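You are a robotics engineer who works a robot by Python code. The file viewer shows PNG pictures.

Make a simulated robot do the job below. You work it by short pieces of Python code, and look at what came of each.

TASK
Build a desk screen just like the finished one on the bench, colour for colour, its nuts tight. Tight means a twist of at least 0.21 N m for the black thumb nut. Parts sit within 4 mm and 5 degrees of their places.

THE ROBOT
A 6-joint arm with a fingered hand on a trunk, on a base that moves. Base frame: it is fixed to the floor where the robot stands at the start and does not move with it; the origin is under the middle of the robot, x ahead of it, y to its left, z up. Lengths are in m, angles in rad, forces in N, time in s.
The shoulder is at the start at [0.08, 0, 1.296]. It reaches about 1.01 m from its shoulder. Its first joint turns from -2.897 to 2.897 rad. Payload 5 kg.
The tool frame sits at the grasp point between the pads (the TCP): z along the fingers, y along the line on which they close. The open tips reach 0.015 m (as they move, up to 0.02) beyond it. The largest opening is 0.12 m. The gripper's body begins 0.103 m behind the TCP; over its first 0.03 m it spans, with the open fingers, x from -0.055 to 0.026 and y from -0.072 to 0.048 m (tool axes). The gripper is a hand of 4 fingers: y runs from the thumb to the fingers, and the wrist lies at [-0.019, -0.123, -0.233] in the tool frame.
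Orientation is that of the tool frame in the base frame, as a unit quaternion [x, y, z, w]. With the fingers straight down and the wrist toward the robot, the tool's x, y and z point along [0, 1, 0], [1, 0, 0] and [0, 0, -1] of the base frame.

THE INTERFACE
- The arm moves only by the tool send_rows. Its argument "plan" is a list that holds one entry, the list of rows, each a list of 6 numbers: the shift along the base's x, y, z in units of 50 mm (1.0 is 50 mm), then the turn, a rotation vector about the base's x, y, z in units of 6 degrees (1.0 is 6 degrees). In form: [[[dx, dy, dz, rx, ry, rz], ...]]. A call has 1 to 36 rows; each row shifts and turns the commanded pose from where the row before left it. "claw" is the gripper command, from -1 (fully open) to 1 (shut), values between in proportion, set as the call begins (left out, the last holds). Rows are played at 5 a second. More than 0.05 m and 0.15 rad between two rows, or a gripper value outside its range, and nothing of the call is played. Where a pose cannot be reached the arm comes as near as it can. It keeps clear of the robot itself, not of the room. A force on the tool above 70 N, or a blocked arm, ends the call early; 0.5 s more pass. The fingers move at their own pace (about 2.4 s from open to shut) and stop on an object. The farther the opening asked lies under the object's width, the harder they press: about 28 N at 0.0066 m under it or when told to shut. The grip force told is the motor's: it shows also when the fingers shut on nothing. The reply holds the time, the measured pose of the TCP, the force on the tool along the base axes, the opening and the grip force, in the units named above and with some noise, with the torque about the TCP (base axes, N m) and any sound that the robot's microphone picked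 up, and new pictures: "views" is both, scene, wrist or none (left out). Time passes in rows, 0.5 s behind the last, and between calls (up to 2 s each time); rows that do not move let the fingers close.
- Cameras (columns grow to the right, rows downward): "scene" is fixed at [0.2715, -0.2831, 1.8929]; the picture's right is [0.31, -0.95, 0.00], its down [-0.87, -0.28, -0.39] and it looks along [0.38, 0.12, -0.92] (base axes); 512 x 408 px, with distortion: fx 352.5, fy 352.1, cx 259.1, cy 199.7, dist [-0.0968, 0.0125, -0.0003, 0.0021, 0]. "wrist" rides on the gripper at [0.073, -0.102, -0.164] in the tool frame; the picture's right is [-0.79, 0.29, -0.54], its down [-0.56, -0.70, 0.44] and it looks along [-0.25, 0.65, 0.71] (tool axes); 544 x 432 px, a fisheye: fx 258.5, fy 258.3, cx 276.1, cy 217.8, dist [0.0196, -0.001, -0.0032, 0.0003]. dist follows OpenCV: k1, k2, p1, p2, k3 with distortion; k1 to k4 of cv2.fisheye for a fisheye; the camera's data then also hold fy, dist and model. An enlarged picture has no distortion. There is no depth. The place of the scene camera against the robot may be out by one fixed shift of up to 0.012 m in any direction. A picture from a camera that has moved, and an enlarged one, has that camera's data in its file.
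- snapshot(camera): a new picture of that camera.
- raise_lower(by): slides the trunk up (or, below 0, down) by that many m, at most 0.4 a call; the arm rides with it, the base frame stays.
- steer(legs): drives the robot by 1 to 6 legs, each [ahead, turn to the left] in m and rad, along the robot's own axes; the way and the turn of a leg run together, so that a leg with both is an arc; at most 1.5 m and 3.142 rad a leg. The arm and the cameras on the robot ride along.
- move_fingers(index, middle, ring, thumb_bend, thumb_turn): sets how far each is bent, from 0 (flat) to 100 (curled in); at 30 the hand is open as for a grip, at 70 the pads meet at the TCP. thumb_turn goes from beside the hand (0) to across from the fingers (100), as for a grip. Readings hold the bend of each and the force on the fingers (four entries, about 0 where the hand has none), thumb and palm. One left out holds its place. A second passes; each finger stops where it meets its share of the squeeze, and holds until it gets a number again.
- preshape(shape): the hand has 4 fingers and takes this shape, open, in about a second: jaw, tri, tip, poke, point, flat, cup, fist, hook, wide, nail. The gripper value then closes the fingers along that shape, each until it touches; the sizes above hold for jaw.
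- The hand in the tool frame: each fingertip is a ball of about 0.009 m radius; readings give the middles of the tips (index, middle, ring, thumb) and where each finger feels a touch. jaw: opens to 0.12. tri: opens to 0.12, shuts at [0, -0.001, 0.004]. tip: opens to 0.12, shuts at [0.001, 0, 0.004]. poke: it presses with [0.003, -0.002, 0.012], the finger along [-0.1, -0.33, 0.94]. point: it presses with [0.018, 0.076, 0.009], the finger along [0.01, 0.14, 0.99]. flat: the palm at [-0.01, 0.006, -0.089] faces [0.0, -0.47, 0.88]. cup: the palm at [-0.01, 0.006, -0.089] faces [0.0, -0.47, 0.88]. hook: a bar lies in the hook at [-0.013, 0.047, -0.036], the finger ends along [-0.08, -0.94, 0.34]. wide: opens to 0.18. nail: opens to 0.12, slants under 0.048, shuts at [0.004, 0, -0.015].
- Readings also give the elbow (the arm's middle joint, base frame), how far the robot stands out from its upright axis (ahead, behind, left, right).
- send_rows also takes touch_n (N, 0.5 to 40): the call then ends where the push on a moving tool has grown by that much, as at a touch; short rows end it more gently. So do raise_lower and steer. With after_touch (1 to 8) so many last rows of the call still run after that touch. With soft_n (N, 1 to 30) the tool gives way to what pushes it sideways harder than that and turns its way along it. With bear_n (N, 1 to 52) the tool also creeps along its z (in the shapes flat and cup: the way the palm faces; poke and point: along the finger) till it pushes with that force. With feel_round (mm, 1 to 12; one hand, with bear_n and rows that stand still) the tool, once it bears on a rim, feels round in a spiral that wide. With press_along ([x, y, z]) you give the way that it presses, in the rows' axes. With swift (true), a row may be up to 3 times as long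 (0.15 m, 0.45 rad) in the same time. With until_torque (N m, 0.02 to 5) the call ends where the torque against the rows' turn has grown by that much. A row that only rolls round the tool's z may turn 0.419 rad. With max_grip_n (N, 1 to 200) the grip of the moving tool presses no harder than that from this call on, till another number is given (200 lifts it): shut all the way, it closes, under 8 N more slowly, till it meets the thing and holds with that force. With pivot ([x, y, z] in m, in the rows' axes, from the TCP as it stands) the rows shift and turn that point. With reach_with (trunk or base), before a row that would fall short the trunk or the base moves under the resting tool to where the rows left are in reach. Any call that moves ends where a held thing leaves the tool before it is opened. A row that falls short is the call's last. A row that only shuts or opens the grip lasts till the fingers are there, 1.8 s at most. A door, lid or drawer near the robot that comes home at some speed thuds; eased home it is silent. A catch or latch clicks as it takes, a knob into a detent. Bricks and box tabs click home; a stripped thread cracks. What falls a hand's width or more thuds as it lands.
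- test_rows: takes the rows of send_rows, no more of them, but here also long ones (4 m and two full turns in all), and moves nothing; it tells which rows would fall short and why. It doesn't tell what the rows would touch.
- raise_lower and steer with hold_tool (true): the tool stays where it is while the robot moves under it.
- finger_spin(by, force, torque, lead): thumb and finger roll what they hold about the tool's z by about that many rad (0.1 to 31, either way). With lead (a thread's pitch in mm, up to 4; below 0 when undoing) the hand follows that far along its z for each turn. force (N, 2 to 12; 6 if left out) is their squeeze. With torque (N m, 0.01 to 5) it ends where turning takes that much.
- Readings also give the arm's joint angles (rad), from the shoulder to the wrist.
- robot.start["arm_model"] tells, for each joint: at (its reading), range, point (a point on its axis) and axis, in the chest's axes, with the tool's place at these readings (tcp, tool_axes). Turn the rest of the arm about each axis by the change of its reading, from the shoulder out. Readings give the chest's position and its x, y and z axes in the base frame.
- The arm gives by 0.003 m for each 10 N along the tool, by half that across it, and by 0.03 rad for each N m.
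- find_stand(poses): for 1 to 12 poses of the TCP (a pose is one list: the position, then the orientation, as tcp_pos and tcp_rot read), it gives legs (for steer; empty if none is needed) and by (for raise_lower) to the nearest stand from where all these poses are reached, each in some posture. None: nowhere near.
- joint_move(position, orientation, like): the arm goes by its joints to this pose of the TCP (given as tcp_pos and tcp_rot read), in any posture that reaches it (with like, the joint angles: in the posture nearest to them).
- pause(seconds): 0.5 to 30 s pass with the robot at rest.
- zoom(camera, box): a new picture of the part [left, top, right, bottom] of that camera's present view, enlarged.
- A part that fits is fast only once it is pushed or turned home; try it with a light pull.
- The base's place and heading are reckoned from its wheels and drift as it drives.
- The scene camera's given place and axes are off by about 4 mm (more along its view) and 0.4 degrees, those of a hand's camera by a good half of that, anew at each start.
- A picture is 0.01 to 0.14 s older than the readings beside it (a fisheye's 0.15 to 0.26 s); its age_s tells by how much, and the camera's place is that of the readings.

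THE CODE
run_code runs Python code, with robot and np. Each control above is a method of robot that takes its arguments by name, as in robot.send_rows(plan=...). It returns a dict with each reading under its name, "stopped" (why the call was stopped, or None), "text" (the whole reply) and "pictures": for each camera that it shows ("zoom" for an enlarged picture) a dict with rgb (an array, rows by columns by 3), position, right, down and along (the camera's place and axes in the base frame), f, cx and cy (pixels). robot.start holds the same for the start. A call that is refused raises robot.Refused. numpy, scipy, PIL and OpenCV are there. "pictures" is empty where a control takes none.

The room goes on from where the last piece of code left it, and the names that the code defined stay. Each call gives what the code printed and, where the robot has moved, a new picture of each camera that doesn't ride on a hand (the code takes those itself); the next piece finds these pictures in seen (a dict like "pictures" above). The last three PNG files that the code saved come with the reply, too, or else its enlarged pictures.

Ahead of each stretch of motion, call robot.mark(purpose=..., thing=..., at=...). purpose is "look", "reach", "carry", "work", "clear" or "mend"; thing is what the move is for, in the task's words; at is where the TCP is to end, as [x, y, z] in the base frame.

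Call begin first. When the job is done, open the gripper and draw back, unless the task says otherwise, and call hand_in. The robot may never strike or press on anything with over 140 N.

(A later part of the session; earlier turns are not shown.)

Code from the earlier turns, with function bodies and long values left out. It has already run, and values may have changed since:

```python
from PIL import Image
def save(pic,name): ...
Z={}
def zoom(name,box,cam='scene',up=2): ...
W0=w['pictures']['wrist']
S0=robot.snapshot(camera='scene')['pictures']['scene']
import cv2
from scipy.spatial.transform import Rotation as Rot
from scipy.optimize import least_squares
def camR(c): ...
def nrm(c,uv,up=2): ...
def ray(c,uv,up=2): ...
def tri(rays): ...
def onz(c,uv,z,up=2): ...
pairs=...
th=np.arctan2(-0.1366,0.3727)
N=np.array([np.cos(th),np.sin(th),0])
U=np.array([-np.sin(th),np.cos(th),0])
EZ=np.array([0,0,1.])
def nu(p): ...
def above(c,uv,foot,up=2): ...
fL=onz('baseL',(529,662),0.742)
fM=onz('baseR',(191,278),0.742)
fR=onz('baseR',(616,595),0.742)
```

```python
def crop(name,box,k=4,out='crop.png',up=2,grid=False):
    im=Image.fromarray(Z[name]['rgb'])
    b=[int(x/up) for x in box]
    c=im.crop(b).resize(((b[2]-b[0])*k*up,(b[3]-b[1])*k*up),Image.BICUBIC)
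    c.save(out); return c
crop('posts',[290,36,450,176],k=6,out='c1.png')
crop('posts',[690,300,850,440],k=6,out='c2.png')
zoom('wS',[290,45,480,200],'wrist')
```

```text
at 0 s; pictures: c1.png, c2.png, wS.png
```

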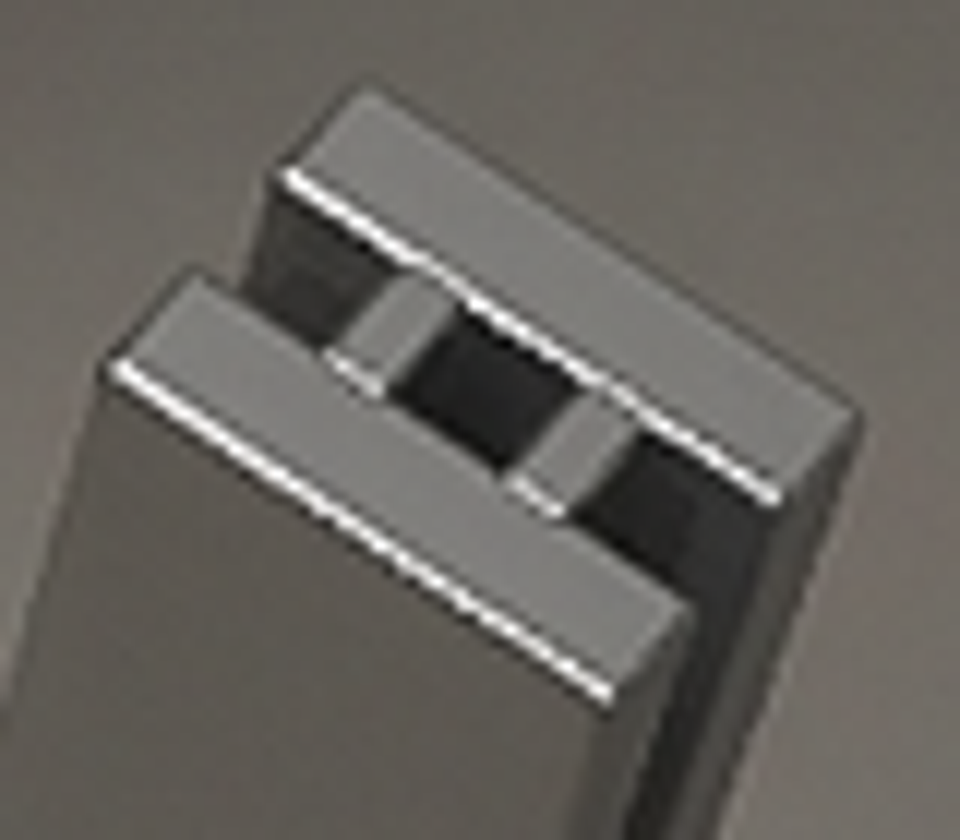

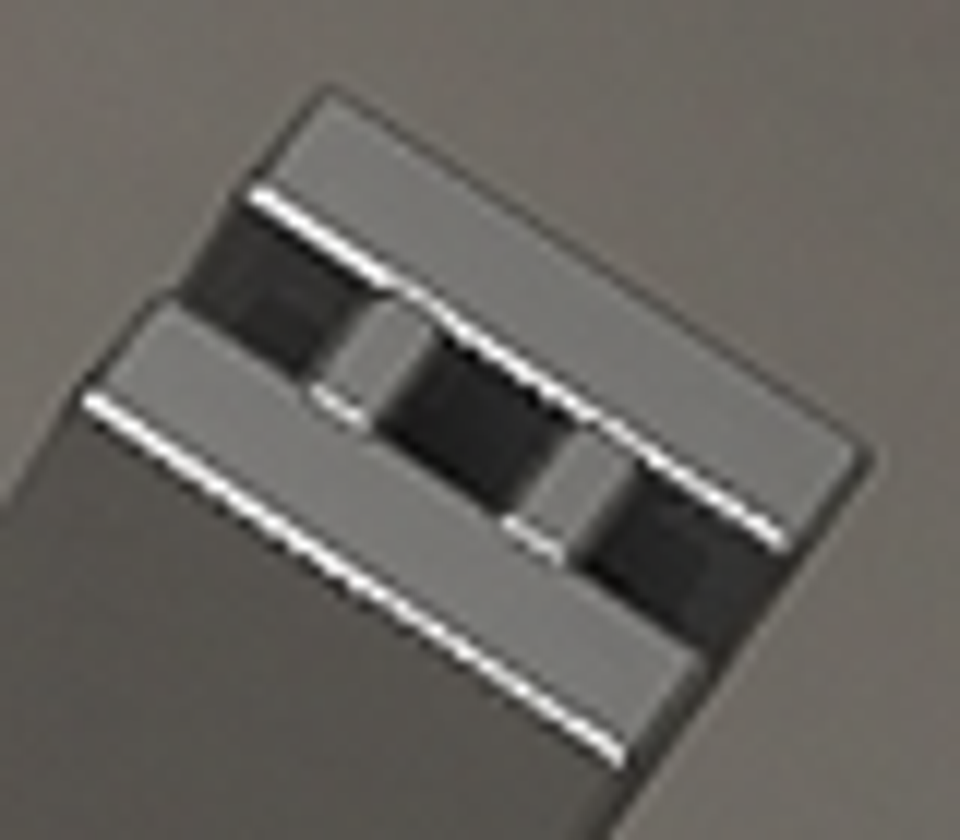

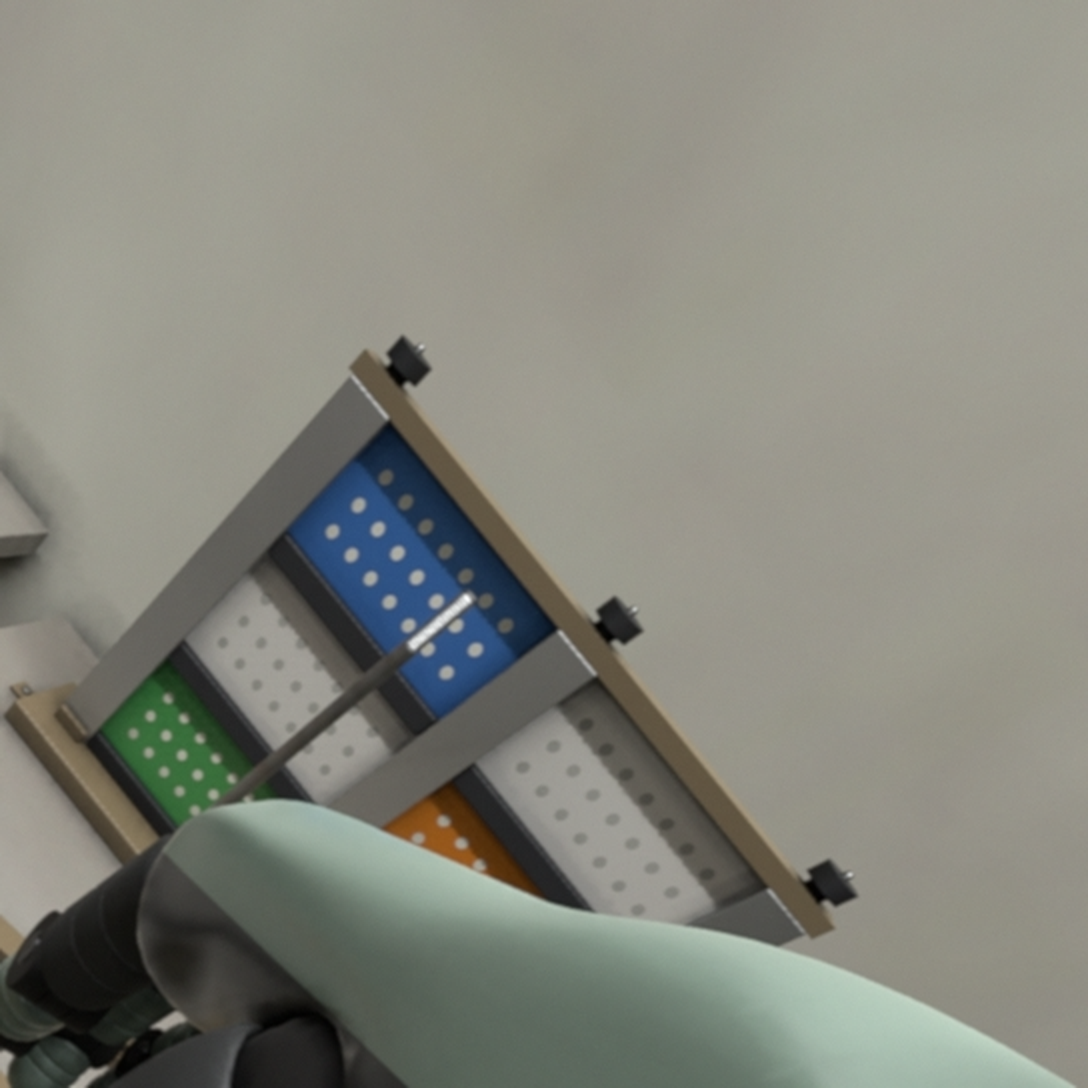

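```python
def cp(box,k,xy): return (box[0]+xy[0]/k-0.5,box[1]+xy[1]/k-0.5)
for box,pts in [([290,36],[(100,372),(612,705),(866,412),(367,78),(190,265),(275,175),(695,605),(783,508),(388,398),(500,474),(583,385),(463,305),(325,352),(565,520)]),
                ([690,300],[(75,400),(628,772),(878,455),(326,82),(163,293),(243,190),(708,660),(792,553),(372,432),(500,518),(578,418),(442,328),(308,390),(567,566)])]:
    P=[nu(onz('posts',cp(box,6,p),1.0145)) for p in pts]
    c=np.mean(P[:4],0);print(c);print((np.array(P)-c)[:,:2].T*1000)
zoom('wN',[350,355,400,405],'wrist')
zoom('wN2',[360,40,450,130],'wrist')
```

```text
[0.905  0.0082 1.0145]
[[-12.49   -12.882   12.1238  13.2481  -3.4197   4.5757  -4.5179   3.8975  -3.8356  -4.1119   3.7137   3.9474  -3.4999  -4.376 ]
 [ 17.9963 -17.1074 -17.8502  16.9613  17.9444  17.4809 -17.195  -17.6156   4.1056  -3.709   -4.1668   4.1725   8.6351  -8.2995]]
[ 0.8993 -0.152   1.0145]
[[-12.1272 -13.1318  11.964   13.295   -3.498    4.6923  -4.588    3.872   -3.8263  -4.0722   3.8448   4.0513  -3.7559  -4.3579]
 [ 18.1015 -17.2808 -18.2301  17.4094  17.7166  17.5483 -17.2576 -17.5607   4.2849  -3.9234  -4.1531   4.5468   8.3703  -8.2989]]
at 0 s; pictures: wN.png, wN2.png
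```

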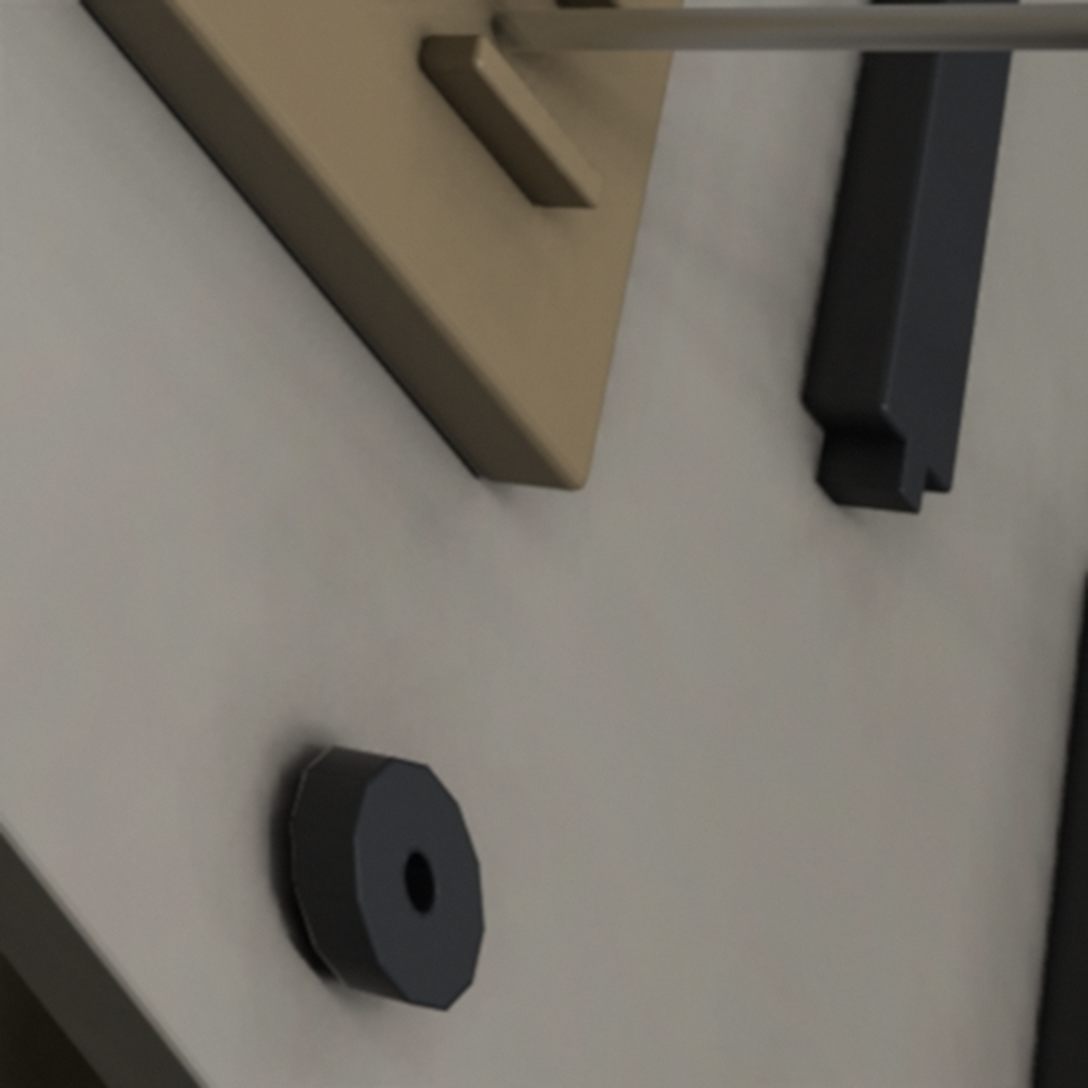

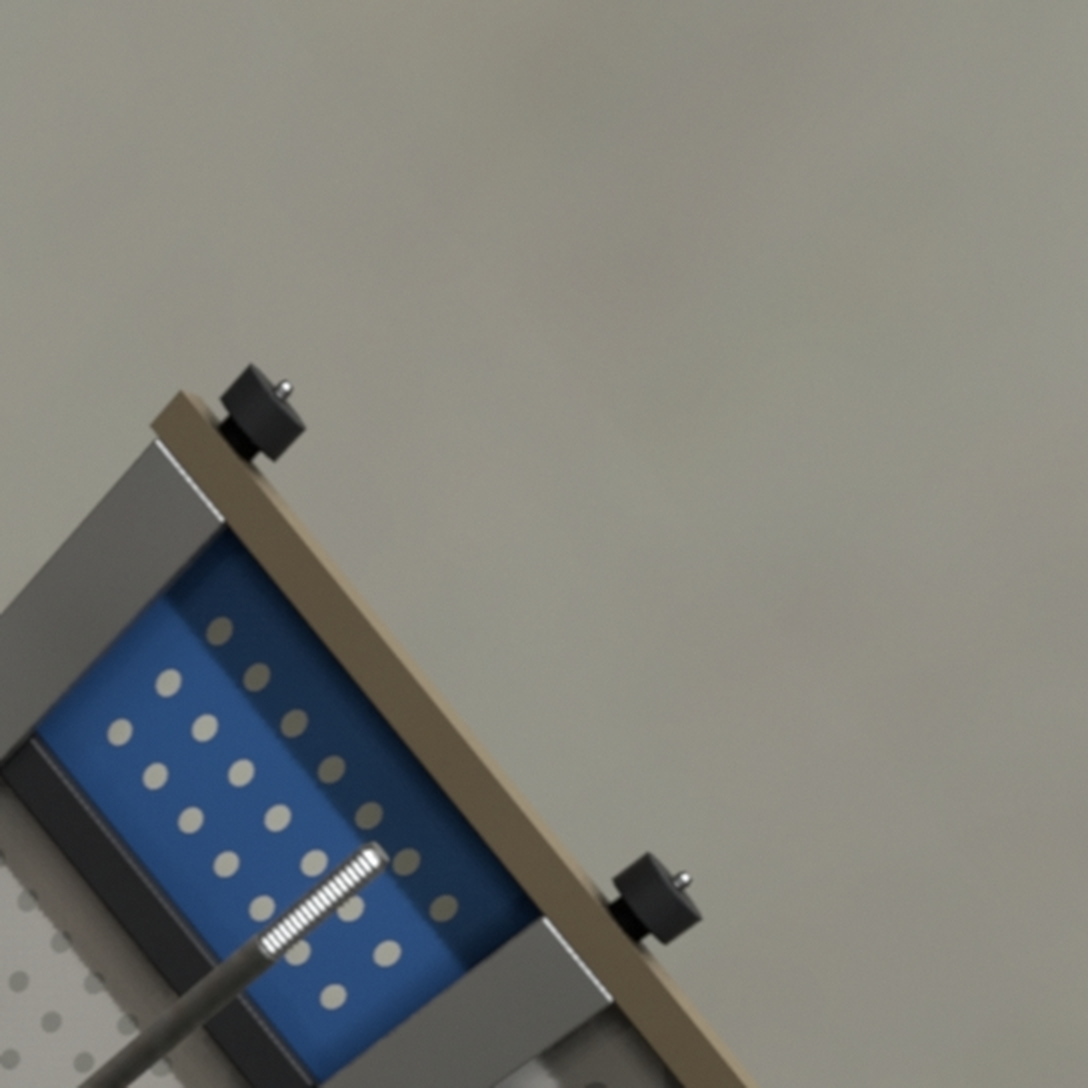

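```python
AM=robot.start['arm_model']
q0=np.array(AM['at']);PT=np.array(AM['point']);AX=np.array(AM['axis']);RNG=np.array(AM['range'])
T0p=np.array(AM['tcp']);T0R=np.array(AM['tool_axes']).T
def fk(q,full=False):
    R=np.eye(3);t=np.zeros(3);pts=[]
    for i in range(7):
        pts.append(R@PT[i]+t)
        if i==2: continue
        a=AX[i]/np.linalg.norm(AX[i])
        Ri=Rot.from_rotvec(a*(q[i]-q0[i])).as_matrix()
        t=t+R@(PT[i]-Ri@PT[i]);R=R@Ri
    if full: return R@T0p+t,R@T0R,pts
    return R@T0p+t,R@T0R
IDX=[0,1,3,4,5,6]
def ik(p,Rm,qi=None):
    qi=q0.copy() if qi is None else np.array(qi,float)
    def f(x):
        q=qi.copy();q[IDX]=x
        a,b=fk(q);return np.r_[a-p,0.3*Rot.from_matrix(b@Rm.T).as_rotvec()]
    x0=np.clip(qi[IDX],RNG[IDX,0]+1e-3,RNG[IDX,1]-1e-3)
    r=least_squares(f,x0,bounds=(RNG[IDX,0],RNG[IDX,1]),max_nfev=60)
    q=qi.copy();q[IDX]=r.x
    return q,np.linalg.norm(r.fun)
def Rdown(yaw): # yaw = heading of tool y (thumb -> fingers)
    y=np.array([np.cos(yaw),np.sin(yaw),0]);z=np.array([0,0,-1.]);return np.array([np.cross(y,z),y,z]).T
print(Rdown(0))
def rail_from(c,pts,z=0.7365):
    P=[onz(c,p,z) for p in pts]; a=(P[0]+P[1])/2;b=(P[2]+P[3])/2
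    return (a+b)/2,np.arctan2(*(b-a)[[1,0]]),np.linalg.norm(b-a)
rails={'L1':rail_from('baseL',[(181,345),(212,372),(463,103),(497,130)]),
'L2':rail_from('baseL',[(372,313),(404,341),(643,73),(679,101)]),
'L3':rail_from('baseL',[(345,482),(378,506),(624,228),(659,255)]),
'F':rail_from('mid',[(168,540),(195,517),(378,741),(405,717)]),
'R1':rail_from('railsR',[(555,380),(590,405),(783,106),(819,130)]),
'R2':rail_from('railsR',[(505,744),(541,770),(749,441),(784,468)])}
for k,v in rails.items():print(k,nu(v[0]),np.degrees(v[1]-th),v[2])
panels={}
for k,c,a,b in [('w1','rackFar',(440,55),(847,343)),('b1','rackFar',(359,168),(768,464)),('g','rackFar',(274,283),(686,589)),('o','rackFar',(184,404),(602,720)),('b2','rackNear',(328,201),(766,554)),('w2','rackNear',(226,338),(667,703))]:
    A=onz(c,a,0.806);B=onz(c,b,0.806);panels[k]=((A+B)/2,np.arctan2(*(A-B)[[1,0]])-np.pi/2,np.linalg.norm(A-B))
    print(k,nu(panels[k][0]),np.degrees(panels[k][1]-th),panels[k][2])
nuts=[onz('railsR',p,0.7365) for p in [(546,132),(213,509),(436,653)]]
print([nu(x) for x in nuts])
print('sample',[nu(onz(c,p,0.742)) for c,p in [('sampL',(291,617)),('sampR',(598,800)),('sampR',(710,682))]])
```

```text
[[-0.  1.  0.]
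 [ 1.  0.  0.]
 [ 0.  0. -1.]]
L1 [0.7573 0.6499 0.7365] -2.8151605656390997 0.16078558864493367
L2 [0.8166 0.599  0.7365] -2.475290756122215 0.1600384137917863
L3 [0.7525 0.5516 0.7365] -2.3000327347350127 0.16045878362793456
F [0.5546 0.2675 0.7365] -95.52494126854974 0.16119483584452146
R1 [ 0.7519 -0.0699  0.7365] -2.3277244884084736 0.1602877302983297
R2 [ 0.6195 -0.1416  0.7365] -2.558967122578115 0.16054610036133937
w1 [ 0.9117 -0.3531  0.806 ] -2.0519660913859044 0.17971792407881573
b1 [ 0.8517 -0.3513  0.806 ] -1.997065693987713 0.17900828989798628
g [ 0.7919 -0.3491  0.806 ] -2.033716488160953 0.17895046215893548
o [ 0.7312 -0.3471  0.806 ] -1.7813824917489474 0.1795905889144145
b2 [ 0.6118 -0.3428  0.806 ] -2.133348170426939 0.17954314212720587
w2 [ 0.5515 -0.3403  0.806 ] -2.0984661785663965 0.17934981402097633
[array([0.7587, 0.0102, 0.7365]), array([0.5413, 0.0208, 0.7365]), array([ 0.5508, -0.0864,  0.7365])]
sample [array([0.9928, 0.6175, 0.742 ]), array([0.9774, 0.1452, 0.742 ]), array([1.0731, 0.1406, 0.742 ])]
at 0 s; pictures: none, as the robot has not moved
```

```python
def P(n,u,z): return n*N+u*U+z*EZ
d=np.radians
tests={'L1+':(P(.757,.65,.73),th+d(87)),'L1-':(P(.757,.65,.73),th-d(93)),
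'L2+':(P(.817,.6,.73),th+d(87)),'L2-':(P(.817,.6,.73),th-d(93)),
'R1+':(P(.752,-.07,.73),th+d(87)),'R1-':(P(.752,-.07,.73),th-d(93)),
'R2+':(P(.62,-.14,.73),th+d(87)),'R2-':(P(.62,-.14,.73),th-d(93)),
'F':(P(.555,.27,.73),th-d(5)),'w1':(P(.912,-.353,.79),th),'w2':(P(.55,-.34,.79),th),
'post3':(P(.9,-.152,.99),th),'rodLhi':(P(.656,.446,1.36),th),'rodMhi':(P(.656,.246,1.36),th),'rodRhi':(P(.656,.046,1.36),th),
'bayL':(P(.656,.346,.75),th),'bayR':(P(.656,.146,.75),th),'rodM':(P(.656,.246,1.02),th),'nut2':(P(.541,.02,.73),th),'bar':(P(.835,.297,.73),th+d(11))}
def ik_at(p,yaw,sh,h):
    # chest heading 0, shoulder at sh (xy), height h
    pc=p-np.array([sh[0]-0.08,sh[1],h]);Rm=Rdown(yaw)
    w=pc+Rm@np.array([-0.019,-0.123,-0.233])
    a=np.arctan2(w[1],w[0]-0.08)
    best=None
    for q5,q7 in[(0,0),(1.0,-1.0),(-1.0,1.0),(1.3,1.0),(-1.3,-1.0)]:
        q,e=ik(pc,Rm,[-a,0.6,0,1.2,q5,-1.5,q7])
        if best is None or e<best[1]:best=(q,e)
        if e<1e-4:break
    return best
import time;t0=time.time()
for sn,su in[(0.25,0.12),(0.32,0.10)]:
    sh=P(sn,su,0);print('shoulder',sn,su,sh)
    for k,(p,y) in tests.items():
        s=''
        for h in(1.15,1.25,1.35,1.45,1.55):
            q,e=ik_at(p,y,sh,h)
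            s+=(' | X%4.0f              '%(e*1000) if e>1e-3 else ' | %5.2f %4.2f %5.2f %4.2f'%(q[1],q[3],q[5],fk(q,True)[2][3][2]+h))
        print('%7s'%k,s)
print(time.time()-t0)
```

```text
shoulder 0.25 0.12 [0.276  0.0266 0.    ]
    L1+  |  0.82 1.05 -1.43 0.90 |  0.80 0.79 -1.18 0.99 | X  12               | X  60               | X 119              
    L1-  | X  67               | X  88               | X 118               | X 156               | X 202              
    L2+  |  0.89 0.91 -1.42 0.92 |  0.91 0.57 -1.15 1.03 | X  27               | X  74               | X 131              
    L2-  | X  67               | X  88               | X 118               | X 156               | X 203              
    R1+  | X  67               | X   3               |  0.63 0.82 -1.76 1.04 | X  19               | X  72              
    R1-  | X   4               |  0.32 1.63 -1.82 0.87 |  0.28 1.38 -1.60 0.97 |  0.34 1.00 -1.34 1.08 | X  14              
    R2+  | X 139               | X  74               |  0.42 1.17 -2.00 0.99 |  0.52 0.70 -1.67 1.12 | X  38              
    R2-  |  0.18 2.16 -2.00 0.76 |  0.05 1.98 -1.76 0.85 |  0.00 1.74 -1.53 0.94 |  0.03 1.42 -1.28 1.04 |  0.15 0.95 -1.01 1.15
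      F  | -0.17 2.56 -1.85 0.74 | -0.33 2.34 -1.52 0.85 | -0.37 2.08 -1.23 0.96 | -0.34 1.76 -0.98 1.05 | -0.24 1.36 -0.73 1.15
     w1  |  1.15 0.54 -1.22 1.02 | X  11               | X  41               | X  82               | X 134              
     w2  |  0.53 1.80 -1.98 0.82 |  0.40 1.68 -1.78 0.89 |  0.34 1.47 -1.56 0.98 |  0.34 1.17 -1.32 1.08 |  0.48 0.63 -1.00 1.21
  post3  |  1.03 1.47 -1.90 0.97 |  0.86 1.49 -1.76 1.01 |  0.72 1.43 -1.57 1.07 |  0.63 1.30 -1.35 1.14 |  0.60 1.05 -1.09 1.23
 rodLhi  | X 159               | X 157               | X 146               | X 120               | X  78              
 rodMhi  | X 187               | X 187               | X 190               | X 161               | X 103              
 rodRhi  | X 194               | X 194               | X 194               | X 160               | X 104              
   bayL  |  0.15 2.28 -1.85 0.75 | -0.00 2.11 -1.56 0.84 | -0.07 1.87 -1.28 0.94 | -0.06 1.57 -1.01 1.04 |  0.02 1.17 -0.73 1.14
   bayR  |  0.00 2.46 -1.82 0.74 | -0.16 2.27 -1.46 0.84 | -0.23 2.03 -1.15 0.95 | -0.23 1.73 -0.86 1.04 | -0.14 1.35 -0.56 1.14
   rodM  | X 139               | X  78               | X  14               | -0.01 2.36 -1.73 1.04 | -0.15 2.16 -1.41 1.14
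   nut2  | X  14               | -0.39 2.38 -1.45 0.86 | -0.43 2.11 -1.16 0.96 | -0.40 1.80 -0.90 1.06 | -0.29 1.40 -0.65 1.15
    bar  |  0.39 1.82 -1.57 0.79 |  0.30 1.65 -1.31 0.87 |  0.27 1.40 -1.03 0.97 |  0.32 1.03 -0.71 1.08 | X  12              
shoulder 0.32 0.1 [ 0.3349 -0.0162  0.    ]
    L1+  |  0.70 1.28 -1.49 0.86 |  0.65 1.07 -1.25 0.95 |  0.71 0.67 -0.95 1.07 | X  33               | X  94              
    L1-  | X  50               | X  72               | X 102               | X 140               | X 187              
    L2+  |  0.74 1.20 -1.50 0.88 |  0.70 0.98 -1.28 0.96 |  0.79 0.51 -0.95 1.09 | X  42               | X 101              
    L2-  | X  45               | X  67               | X  97               | X 136               | X 183              
    R1+  | X 103               | X  42               |  0.39 1.21 -1.91 0.99 |  0.48 0.77 -1.61 1.11 | X  33              
    R1-  | X  24               |  0.15 1.87 -1.89 0.85 |  0.10 1.62 -1.66 0.95 |  0.13 1.29 -1.42 1.05 |  0.28 0.76 -1.12 1.17
    R2+  | X 164               | X 103               | X  32               |  0.30 1.06 -1.83 1.07 | X   6              
    R2-  | X   5               | -0.12 2.17 -1.76 0.84 | -0.17 1.92 -1.52 0.94 | -0.15 1.60 -1.28 1.04 | -0.05 1.19 -1.03 1.14
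      F  | X  20               | -0.42 2.40 -1.62 0.86 | -0.46 2.13 -1.35 0.97 | -0.42 1.81 -1.12 1.06 | -0.32 1.42 -0.90 1.15
     w1  |  0.88 1.10 -1.50 0.92 |  0.82 0.93 -1.29 1.00 |  0.88 0.52 -0.98 1.12 | X  34               | X  87              
     w2  | X  22               |  0.32 1.82 -1.88 0.88 |  0.24 1.62 -1.67 0.96 |  0.23 1.33 -1.43 1.06 |  0.32 0.90 -1.16 1.18
  post3  | X  22               |  0.73 1.78 -1.92 0.97 |  0.57 1.73 -1.71 1.03 |  0.45 1.60 -1.48 1.10 |  0.39 1.39 -1.23 1.19
 rodLhi  | X 155               | X 155               | X 151               | X 134               | X  96              
 rodMhi  | X 148               | X 144               | X 148               | X 175               | X 130              
 rodRhi  | X 153               | X 148               | X 157               | X 188               | X 140              
   bayL  |  0.06 2.39 -1.93 0.75 | -0.10 2.21 -1.63 0.84 | -0.16 1.97 -1.35 0.94 | -0.16 1.67 -1.09 1.04 | -0.08 1.28 -0.83 1.14
   bayR  | X  20               | -0.35 2.42 -1.43 0.85 | -0.41 2.16 -1.11 0.96 | -0.39 1.85 -0.82 1.06 | -0.30 1.48 -0.54 1.15
   rodM  | X 162               | X 105               | X  35               | -0.15 2.50 -1.77 1.04 | -0.29 2.28 -1.43 1.15
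   nut2  | X  54               | -0.59 2.49 -1.43 0.89 | -0.61 2.20 -1.15 0.99 | -0.55 1.88 -0.92 1.08 | -0.44 1.49 -0.70 1.16
    bar  |  0.27 2.02 -1.65 0.77 |  0.16 1.85 -1.37 0.85 |  0.12 1.61 -1.09 0.95 |  0.14 1.27 -0.79 1.05 |  0.30 0.73 -0.40 1.17
12.450972318649292
at 0 s; pictures: none, as the robot has not moved
```

```python
def proj(c,p,up=2):
    if isinstance(c,str): c=Z[c]
    p=np.atleast_2d(p);q=(p-np.array(c['position']))@camR(c)
    if 'model' in c:
        K=np.array([[c['f'],0,c['cx']],[0,c['fy'],c['cy']],[0,0,1.]])
        if c['model']=='fisheye':
            r=np.hypot(q[:,0],q[:,1])+1e-12;t=np.arctan2(r,q[:,2]);k=c['dist']
            td=t*(1+k[0]*t**2+k[1]*t**4+k[2]*t**6+k[3]*t**8)
            uv=np.c_[c['f']*td*q[:,0]/r+c['cx'],c['fy']*td*q[:,1]/r+c['cy']]
        else: uv=cv2.projectPoints(q,np.zeros(3),np.zeros(3),K,np.array(c['dist']))[0][:,0]
    else: uv=np.c_[c['f']*q[:,0]/q[:,2]+c['cx'],c['f']*q[:,1]/q[:,2]+c['cy']]
    return (uv+0.5)*up-0.5
from PIL import ImageDraw
def big(c,up=2,gain=1.0):
    if isinstance(c,str): c=Z[c]
    a=c['rgb']
    if gain!=1: a=(255*(a/255.)**(1/gain)).astype(np.uint8)
    im=Image.fromarray(a);return im.resize((im.width*up,im.height*up),Image.LANCZOS)
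def circ(dr,c,p,r,col='red'):
    if isinstance(c,str): c=Z[c]
    uv=proj(c,p)[0];dep=(p-c['position'])@c['along'];rr=2*c['f']*r/dep
    dr.ellipse([uv[0]-rr,uv[1]-rr,uv[0]+rr,uv[1]+rr],outline=col)
zoom('arm1',[30,150,170,290]);zoom('arm2',[0,270,260,408])
ch=np.array(robot.start['chest position'])
for n in('arm1','arm2'):
    im=big(n,gain=1.5);dr=ImageDraw.Draw(im)
    for i,r in[(1,.06),(3,.06),(4,.05),(5,.05),(6,.04)]: circ(dr,n,PT[i]+ch,r)
    circ(dr,n,(PT[4]+PT[5])/2+ch,.04,'yellow');circ(dr,n,(PT[1]+PT[3])/2+ch,.05,'yellow')
    for tp in robot.start['fingertips']: circ(dr,n,np.array(robot.start['tcp_pos'])+Rot.from_quat(robot.start['tcp_rot']).apply(tp),.009,'cyan')
    circ(dr,n,W0['position'],0.015,'magenta')
    im.save(n+'.png')
```

```text
at 0 s; pictures: arm1.png, arm2.png
```

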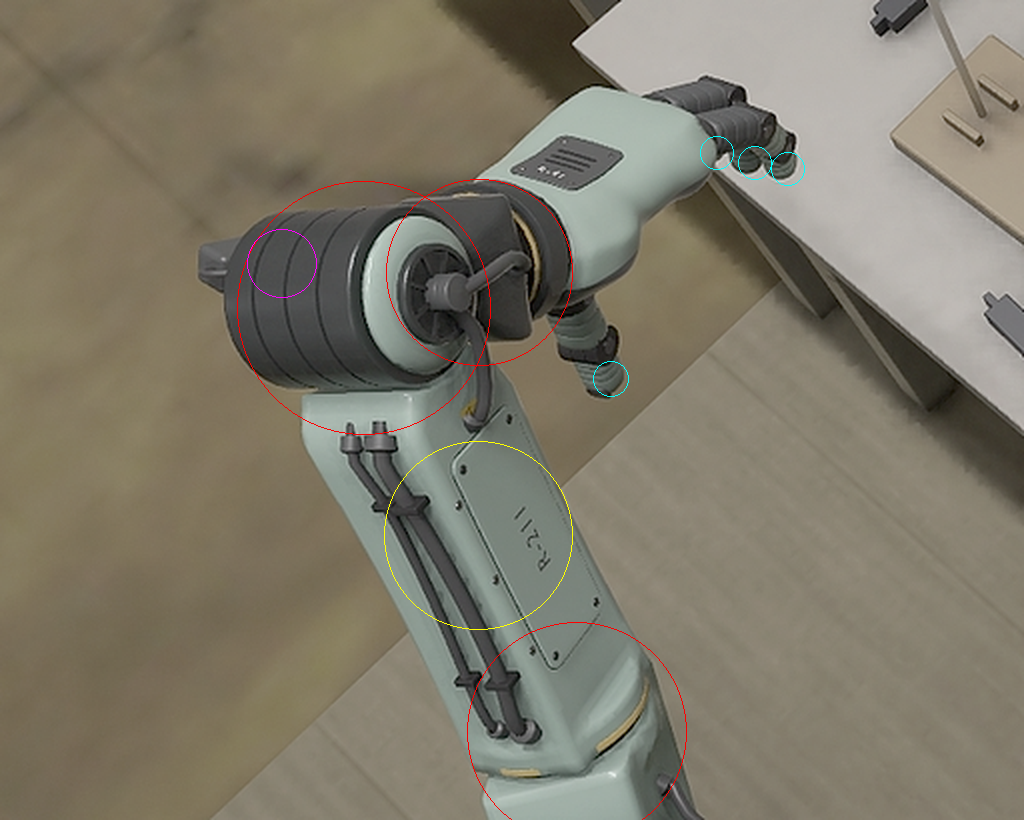

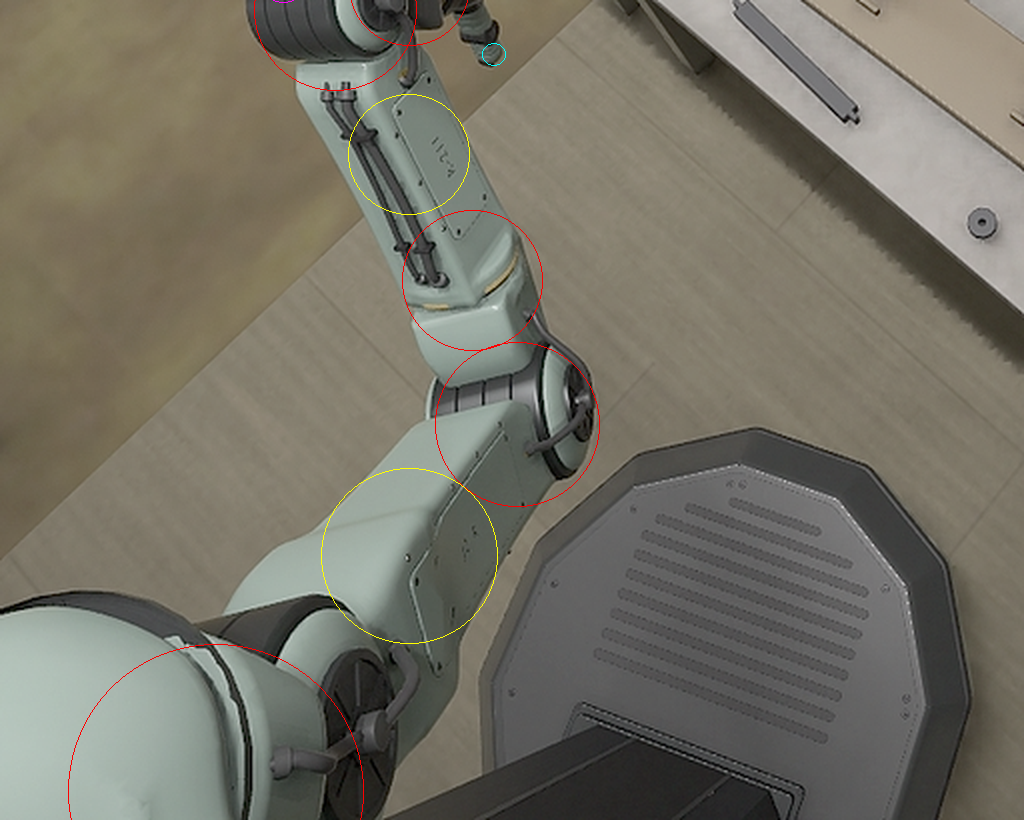

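```python
for z in(0.2,0.25,0.3,0.35):
    print(z,[onz('arm2',p,z)[:2] for p in[(600,725),(785,790),(755,428),(970,700),(480,690),(868,463),(640,450)]])
WT=T0R.T@(PT[5]-T0p); A7T=T0R.T@AX[6]; print(WT,A7T)
def rotm(a,t): return Rot.from_rotvec(np.asarray(a)/np.linalg.norm(a)*t).as_matrix()
def sang(a,v1,v2):
    a=a/np.linalg.norm(a);v1=v1-a*(a@v1);v2=v2-a*(a@v2);return np.arctan2(a@np.cross(v1,v2),v1@v2)
SH=PT[1].copy();e0=PT[3]-SH;f0=PT[5]-PT[3];L1=np.linalg.norm(e0);L2=np.linalg.norm(f0)
ph1=np.arctan2(np.hypot(*e0[:2]),-e0[2]);ph2=np.arctan2(np.hypot(*f0[:2]),-f0[2])
wrap=lambda x:(x+np.pi)%(2*np.pi)-np.pi
def aik(pc,Rm,sgn=-1):
    w=pc+Rm@WT-SH;r=np.hypot(w[0],w[1]);D=np.linalg.norm(w)
    c=(D*D-L1*L1-L2*L2)/(2*L1*L2)
    if abs(c)>1: return None
    b=np.arccos(c);al=np.arctan2(r,-w[2])-np.arctan2(L2*np.sin(b),L1+L2*np.cos(b))
    q=q0.copy();q[0]=-np.arctan2(w[1],w[0]);q[1]=q0[1]+al-ph1;q[3]=q0[3]+b-(ph2-ph1)
    Ra=rotm(AX[0],q[0]-q0[0])@rotm(AX[1],q[1]-q0[1]+q[3]-q0[3])
    M=Ra.T@Rm@T0R.T;f=M@AX[6]
    q[5]=sgn*np.arccos(np.clip(f@AX[4]/np.linalg.norm(f)/np.linalg.norm(AX[4]),-1,1))
    R6=rotm(AX[5],q[5]-q0[5]);d5=sang(AX[4],R6@AX[6],f);q[4]=wrap(q0[4]+d5)
    M7=(rotm(AX[4],d5)@R6).T@M;v=np.cross(AX[6],[0,1,0]);q[6]=wrap(q0[6]+sang(AX[6],v,M7@v))
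    return q
print(aik(T0p,T0R),q0)
qq=aik(np.array([.5,-.2,-.5]),Rdown(1.0));print(qq,fk(qq))
```

```text
0.2 [array([-0.076 ,  0.1255]), array([-0.0702, -0.1064]), array([0.2868, 0.0799]), array([ 0.0818, -0.2806]), array([-0.0867,  0.2769]), array([ 0.2917, -0.0727]), array([0.2174, 0.2089])]
0.25 [array([-0.0658,  0.1135]), array([-0.0601, -0.1116]), array([0.2864, 0.0691]), array([ 0.0874, -0.2806]), array([-0.0761,  0.2604]), array([ 0.2911, -0.0789]), array([0.219 , 0.1944])]
0.3 [array([-0.0555,  0.1014]), array([-0.05  , -0.1168]), array([0.2859, 0.0584]), array([ 0.093 , -0.2807]), array([-0.0655,  0.2438]), array([ 0.2905, -0.0852]), array([0.2206, 0.1798])]
0.35 [array([-0.0452,  0.0893]), array([-0.0399, -0.122 ]), array([0.2855, 0.0477]), array([ 0.0986, -0.2808]), array([-0.055 ,  0.2273]), array([ 0.2899, -0.0914]), array([0.2222, 0.1653])]
[-0.0195 -0.1229 -0.233 ] [0.     0.6019 0.7986]
[-0.5476  0.3475  0.      2.1684 -0.3403 -1.9246  0.331 ] [-0.5477  0.3475  0.      2.1684 -0.3403 -1.9246  0.3311]
[ 0.7034  0.3098  0.      1.6982  0.7129 -1.9935 -1.3955] (array([ 0.5001, -0.1999, -0.5001]), array([[-0.8415,  0.5403, -0.    ],
       [ 0.5403,  0.8415,  0.    ],
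       [ 0.    , -0.    , -1.    ]]))
at 0 s; pictures: none, as the robot has not moved
```

```python
RW=np.array([N,U,EZ]) # world->work
def spheres(q,chp,hd):
    p,Rm,pts=fk(q,True);Rc=rotm(EZ,hd)
    S=[]
    for t in np.linspace(0.3,1,5):S.append((pts[1]+(pts[3]-pts[1])*t,0.062))
    for t in np.linspace(0.1,1,9):S.append((pts[3]+(pts[5]-pts[3])*t,0.052))
    S.append((pts[5],0.058))
    for t in(0.05,0.09,0.13):S.append((pts[5]+Rm@A7T*t,0.042))
    S.append((p+Rm@np.array([0.073,-0.102,-0.164]),0.028))
    C=np.array([s[0] for s in S]);r=np.array([s[1] for s in S])
    return C,C@Rc.T+chp,r
def boxd(C,lo,hi): return np.linalg.norm(np.maximum(np.maximum(np.array(lo)-C,C-np.array(hi)),0),axis=1)
OB={'table':([.5,-.66,.6],[1.2,.72,.72]),'sample':([1.0,.14,.7],[1.08,.62,1.07]),'rack':([.53,-.45,.7],[.92,-.25,.806]),
'rL':([.653,.443,.7],[.659,.449,1.065]),'rM':([.653,.243,.7],[.659,.249,1.065]),'rR':([.653,.043,.7],[.659,.049,1.065])}
SCR={'screen':([.643,.028,.7],[.669,.464,1.03])}
def clear(q,chp,hd,obs):
    Cc,Cw,r=spheres(q,chp,hd);Cn=Cw@RW.T
    res={k:(boxd(Cn,*b)-r).min() for k,b in obs.items()}
    res['mast']=(boxd(Cc,[-.3,-.11,-1.2],[-.06,.11,0])-r).min()+0.02
    k=min(res,key=res.get);return res[k],k
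def jm(q): return min((q[IDX]-RNG[IDX,0]).min(),(RNG[IDX,1]-q[IDX]).min(),q[3]-0.25)
def evalpose(p,Rm,bxy,hd,obs,hs=np.arange(1.1,1.561,0.02)):
    best=(-1,None,None,None);Rc=rotm(EZ,hd)
    for h in hs:
        chp=np.array([bxy[0],bxy[1],h]);q=aik(Rc.T@(p-chp),Rc.T@Rm)
        if q is None or jm(q)<0.03: continue
        c,k=clear(q,chp,hd,obs)
        if c>best[0]:best=(c,h,k,q)
    return best
ALL={**OB,**SCR}
T2={'L1':(P(.757,.65,.73),th-d(93),ALL),'L2':(P(.817,.6,.73),th-d(93),ALL),'L3':(P(.752,.552,.73),th-d(93),ALL),
'R1':(P(.752,-.07,.73),th+d(87),ALL),'R2':(P(.62,-.14,.73),th+d(87),ALL),
'F':(P(.555,.27,.73),th-d(5),ALL),'w1':(P(.912,-.353,.79),th,ALL),'g':(P(.79,-.35,.79),th,ALL),'w2':(P(.55,-.34,.79),th,ALL),
'bayL':(P(.656,.346,.75),th,OB),'bayR':(P(.656,.146,.75),th,OB),'rodM':(P(.656,.246,1.09),th,OB),'rodL':(P(.656,.446,1.09),th,OB),'nut1':(P(.759,.01,.73),th+d(60),ALL),'nut2':(P(.541,.02,.73),th,ALL),'bar':(P(.835,.297,.73),th+d(11),OB)}
for sn,su in[(.35,.25),(.35,.2),(.40,.25),(.3,.25),(.3,.05),(.3,.0),(.3,.45),(.3,.35)]:
    b=P(sn-.08,su,0);s=''
    for k,(p,y,o) in T2.items():
        c,h,kk,q=evalpose(p,Rdown(y),b,th,o)
        s+=' %s:X'%k if h is None else ' %s:%.0f@%.2f(%s)'%(k,c*1000,h,kk)
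    print(sn,su,s)
```

```text
0.35 0.25  L1:60@1.32(screen) L2:25@1.32(rL) L3:48@1.44(rL) R1:37@1.40(rR) R2:41@1.42(rack) F:-42@1.26(mast) w1:X g:71@1.10(rack) w2:74@1.14(rack) bayL:12@1.56(mast) bayR:43@1.20(mast) rodM:X rodL:99@1.50(mast) nut1:3@1.50(screen) nut2:91@1.56(mast) bar:-39@1.38(rM)
0.35 0.2  L1:38@1.24(screen) L2:-2@1.24(screen) L3:17@1.38(screen) R1:52@1.44(rR) R2:42@1.48(rack) F:-29@1.56(mast) w1:71@1.20(rack) g:71@1.10(rack) w2:74@1.18(rack) bayL:45@1.20(mast) bayR:11@1.56(mast) rodM:X rodL:105@1.50(mast) nut1:25@1.54(screen) nut2:75@1.56(mast) bar:-41@1.38(rM)
0.4 0.25  L1:45@1.36(rL) L2:32@1.38(rL) L3:28@1.46(screen) R1:31@1.44(rR) R2:41@1.44(rack) F:-42@1.28(mast) w1:34@1.16(screen) g:71@1.10(rack) w2:74@1.16(rack) bayL:-16@1.56(mast) bayR:19@1.56(mast) rodM:X rodL:58@1.54(mast) nut1:12@1.54(rR) nut2:95@1.56(mast) bar:-39@1.38(rM)
0.3 0.25  L1:69@1.26(screen) L2:27@1.24(screen) L3:37@1.38(screen) R1:32@1.34(screen) R2:41@1.38(rack) F:-39@1.56(mast) w1:X g:71@1.10(rack) w2:74@1.10(rack) bayL:46@1.56(rM) bayR:46@1.56(rR) rodM:63@1.52(mast) rodL:112@1.48(mast) nut1:5@1.46(screen) nut2:97@1.16(table) bar:-39@1.36(rM)
0.3 0.05  L1:X L2:X L3:X R1:92@1.48(rack) R2:42@1.54(rack) F:87@1.16(mast) w1:71@1.16(rack) g:71@1.22(rack) w2:74@1.22(rack) bayL:46@1.14(rM) bayR:46@1.56(rR) rodM:112@1.48(mast) rodL:119@1.46(rL) nut1:42@1.20(screen) nut2:-31@1.56(mast) bar:-29@1.36(rM)
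0.3 0.0  L1:X L2:X L3:X R1:92@1.50(rack) R2:42@1.56(rack) F:92@1.18(screen) w1:71@1.22(rack) g:71@1.24(rack) w2:74@1.22(rack) bayL:46@1.14(rM) bayR:46@1.24(rR) rodM:116@1.48(mast) rodL:119@1.44(rL) nut1:42@1.20(screen) nut2:-42@1.26(mast) bar:-24@1.28(rM)
0.3 0.45  L1:97@1.36(table) L2:97@1.32(table) L3:97@1.50(table) R1:X R2:X F:67@1.56(mast) w1:X g:X w2:X bayL:46@1.56(rM) bayR:46@1.56(rR) rodM:116@1.48(mast) rodL:63@1.52(mast) nut1:-29@1.18(screen) nut2:97@1.54(table) bar:-18@1.50(rM)
0.3 0.35  L1:97@1.34(table) L2:72@1.36(screen) L3:71@1.46(screen) R1:2@1.18(screen) R2:X F:2@1.56(mast) w1:X g:X w2:74@1.10(rack) bayL:46@1.20(rM) bayR:46@1.56(rR) rodM:106@1.48(mast) rodL:75@1.52(mast) nut1:-14@1.38(screen) nut2:97@1.18(table) bar:-27@1.36(rM)
at 0 s; pictures: none, as the robot has not moved
```

```python
from scipy.ndimage import map_coordinates,gaussian_filter,gaussian_filter1d
def T(R=None,t=(0,0,0)):
    M=np.eye(4);M[:3,:3]=np.eye(3) if R is None else R;M[:3,3]=t;return M
def dT(x): return T(Rot.from_rotvec(x[3:6]).as_matrix(),x[:3])
def inv(M): return T(M[:3,:3].T,-M[:3,:3].T@M[:3,3])
def app(M,p): return np.asarray(p)@M[:3,:3].T+M[:3,3]
def Rz(a): return rotm(EZ,a)
def prism(poly,z0,z1,top=True,bot=False,vert=False):
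    E=[];n=len(poly)
    for i in range(n):
        a,b=poly[i],poly[(i+1)%n]
        if top:E.append(((*a,z1),(*b,z1)))
        if bot:E.append(((*a,z0),(*b,z0)))
        if vert:E.append(((*a,z0),(*a,z1)))
    return E
def rect(a,b,cx=0,cy=0): return [(cx-a,cy-b),(cx+a,cy-b),(cx+a,cy+b),(cx-a,cy+b)]
# object frames: x across the screen (n), y along it (u), z up, origin at the middle of the underside; mm
def mk(kind,**k):
    m=dict(E=[],B=[],C=[],rods=[])
    if kind=='rail':
        w,l,tw,tl,h=k.get('w',9),k.get('l',80.5),k.get('tw',2.9),k.get('tl',90),k.get('h',16)
        poly=[(-w,-l),(-tw,-l),(-tw,-tl),(tw,-tl),(tw,-l),(w,-l),(w,l),(tw,l),(tw,tl),(-tw,tl),(-tw,l),(-w,l)]
        m['E']=prism(poly,0,h,True,True,True);m['B']=[((-w,-l,0),(w,l,h)),((-tw,-tl,0),(tw,tl,h))]
    if kind=='panel':
        w,l,h=k.get('w',2.5),k.get('l',90),k.get('h',80)
        m['E']=prism(rect(w,l),0,h,True,True,True);m['B']=[((-w,-l,0),(w,l,h))]
    if kind=='post':
        w,l,h=k.get('w',13),k.get('l',18),k.get('h',288)
        m['E']=prism(rect((w-4)/2,l,-(w+4)/2),0,h,True,True,True)+prism(rect((w-4)/2,l,(w+4)/2),0,h,True,True,True)
        m['B']=[((-w,-l,0),(-4,l,h)),((4,-l,0),(w,l,h)),((-4,-8,0),(4,8,h))]
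    if kind=='bar':
        w,l,h=k.get('w',12.5),k.get('l',220),k.get('h',12)
        m['E']=prism(rect(w,l),0,h,True,True,True);m['B']=[((-w,-l,0),(w,l,h))];m['C']=[(0,y,h,k.get('r',3.8)) for y in(-200,0,200)]
    if kind=='base':
        w,l,h=k.get('w',50),k.get('l',240),k.get('h',22)
        m['E']=prism(rect(w,l),0,h,True,True,False);m['B']=[((-w,-l,0),(w,l,h))]
        m['rods']=[(0,y,h,h+k.get('rh',322),k.get('r',3)) for y in(-200,0,200)]
    if kind=='nut':
        r,h=k.get('r',12.8),k.get('h',18)
        m['C']=[(0,0,h,3.2),(0,0,h,r)];m['B']=[((-9,-9,0),(9,9,h))]
    m['E']=np.array(m['E'],float).reshape(-1,2,3)/1000;m['B']=np.array(m['B'],float).reshape(-1,2,3)/1000
    m['C']=np.array(m['C'],float).reshape(-1,4)/1000;m['rods']=np.array(m['rods'],float).reshape(-1,5)/1000
    return m
CAL={'scene':np.eye(4),'wrist':np.eye(4),'odo':np.eye(4)}
def camT(v):
    if isinstance(v,str):v=Z[v]
    M=T(camR(v),v['position'])
    if v.get('cam','scene')=='scene': return M@CAL['scene']
    return v.get('odo',np.eye(4))@M@CAL['wrist']@v.get('fix',np.eye(4))
def pj(v,Tc,p):
    q=(p-Tc[:3,3])@Tc[:3,:3];return np.c_[v['f']*q[:,0]/q[:,2]+v['cx'],v['f']*q[:,1]/q[:,2]+v['cy']]
def samples(m,cpos,step):
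    Pn=[];Tn=[]
    for a,b in m['E']:
        L=np.linalg.norm(b-a);n=max(1,int(L/step))
        if L>0.05:n=max(6,int(n/2))
        for t in(np.arange(n)+.5)/n:Pn.append(a+(b-a)*t);Tn.append((b-a)/L)
    for x,y,z,r in m['C']:
        for a in np.arange(12)*np.pi/6:Pn.append([x+r*np.cos(a),y+r*np.sin(a),z]);Tn.append([-np.sin(a),np.cos(a),0])
    for x,y,z0,z1,r in m['rods']:
        dd=np.array([x,y])-cpos[:2];dd/=np.linalg.norm(dd);s=np.array([-dd[1],dd[0]])
        for z in np.arange(z0+.012,z1-.003,step*1.5):
            for g in(-1,1):Pn.append([x+g*r*s[0],y+g*r*s[1],z]);Tn.append([0,0,1])
    return np.array(Pn,float),np.array(Tn,float)
def hidden(pw,cpos,objs):
    h=np.zeros(len(pw),bool)
    for o in objs:
        Ti=inv(o['T']);p=app(Ti,pw);c=app(Ti,cpos);dd=c-p;dd[np.abs(dd)<1e-9]=1e-9
        for lo,hi in o['m']['B']:
            t1=(lo+2e-4-p)/dd;t2=(hi-2e-4-p)/dd
            a=np.minimum(t1,t2).max(1);b=np.maximum(t1,t2).min(1);h|=(a<b)&(b>0)&(a<1)
    return h
def vis(v,o,objs,step=0.004):
    Tc=camT(v);pl,tl=samples(o['m'],app(inv(o['T']),Tc[:3,3]),step);pw=app(o['T'],pl)
    uv=pj(v,Tc,pw);H,W_=v['rgb'].shape[:2]
    ok=(uv[:,0]>6)&(uv[:,0]<W_-7)&(uv[:,1]>6)&(uv[:,1]<H-7)&((pw-Tc[:3,3])@Tc[:3,2]>0.02)
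    if o.get('keep') is not None: ok&=o['keep'](pl)
    pl,tl,pw,uv=pl[ok],tl[ok],pw[ok],uv[ok]
    if len(pl)==0:return pl,uv,uv
    ok=~hidden(pw,Tc[:3,3],objs)
    if v.get('mask') is not None: ok&=~v['mask'][uv[:,1].astype(int),uv[:,0].astype(int)]
    pl,tl,pw,uv=pl[ok],tl[ok],pw[ok],uv[ok]
    t2=pj(v,Tc,pw+tl@o['T'][:3,:3].T*1e-4)-uv;t2/=np.linalg.norm(t2,axis=1)[:,None]+1e-12
    return pl,uv,t2
def match(v,o,objs,rad,thr=2.0,step=0.004):
    pl,uv,t2=vis(v,o,objs,step)
    if len(pl)==0:return None
    if 'g' not in v: v['g']=[gaussian_filter(255*np.sqrt(v['rgb'][...,k]/255.),0.7) for k in range(3)]
    n2=np.c_[-t2[:,1],t2[:,0]];s=np.arange(-rad-1,rad+1.01,0.25);G=0
    pts=uv[:,None,None,:]+s[None,:,None,None]*n2[:,None,None,:]+np.array([-2,-1,0,1,2.])[None,None,:,None]*t2[:,None,None,:]
    for g in v['g']:
        pr=map_coordinates(g,[pts[...,1],pts[...,0]],order=1,mode='nearest').mean(2)
        G=G+(gaussian_filter1d(pr,2,axis=1,order=1)*4)**2
    G=np.sqrt(G/3);pk=np.zeros_like(G);pk[:,1:-1]=G[:,1:-1]*((G[:,1:-1]>=G[:,:-2])&(G[:,1:-1]>G[:,2:]))
    pk[:,np.abs(s)>rad]=0
    i=(pk*np.exp(-0.5*(s/(0.8*rad))**2)).argmax(1);r=np.arange(len(i));g=pk[r,i];i=np.clip(i,1,len(s)-2)
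    den=G[r,i-1]-2*G[r,i]+G[r,i+1];off=s[i]+0.25*0.5*(G[r,i-1]-G[r,i+1])/np.where(np.abs(den)>1e-9,den,-1e9)
    ok=g>thr
    return dict(v=v,o=o,pl=pl[ok],q=(uv+off[:,None]*n2)[ok],n=n2[ok],w=np.minimum(g[ok]/8,1),tot=len(pl))
def overlay(name,objs,out=None,up=2,gain=1.3,occ=None,ms=None):
    v=Z[name];im=big(v,up,gain);dr=ImageDraw.Draw(im)
    for o in objs:
        pl,uv,t2=vis(v,o,occ or objs,0.003)
        for p in(uv+.5)*up-.5:dr.ellipse([p[0]-.8,p[1]-.8,p[0]+.8,p[1]+.8],fill='red')
    if out:im.save(out)
    return im
for n in Z: Z[n]['cam']='wrist' if n[0]=='w' else 'scene'
# heights from the wrist view
for nm,top,bot in[('bar',(631,301),(602,331)),('rail',(168,343),(135,393)),('base',(168,790),(122,843))]:
    f=onz('wB',bot,0.72);print(nm,above('wB',top,f))
f=onz('wC',(727,598),0.726);print('panel',above('wC',(921,628),f))
```

```text
bar (array([0.9068, 0.2086, 0.7305]), np.float64(1.76054072931552e-05))
rail (array([0.8188, 0.279 , 0.7347]), np.float64(0.0008719105031919413))
base (array([0.7373, 0.2425, 0.7378]), np.float64(0.000651357827592639))
panel (array([ 0.5984, -0.4977,  0.8048]), np.float64(0.0017023314260481766))
at 0 s; pictures: none, as the robot has not moved
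```

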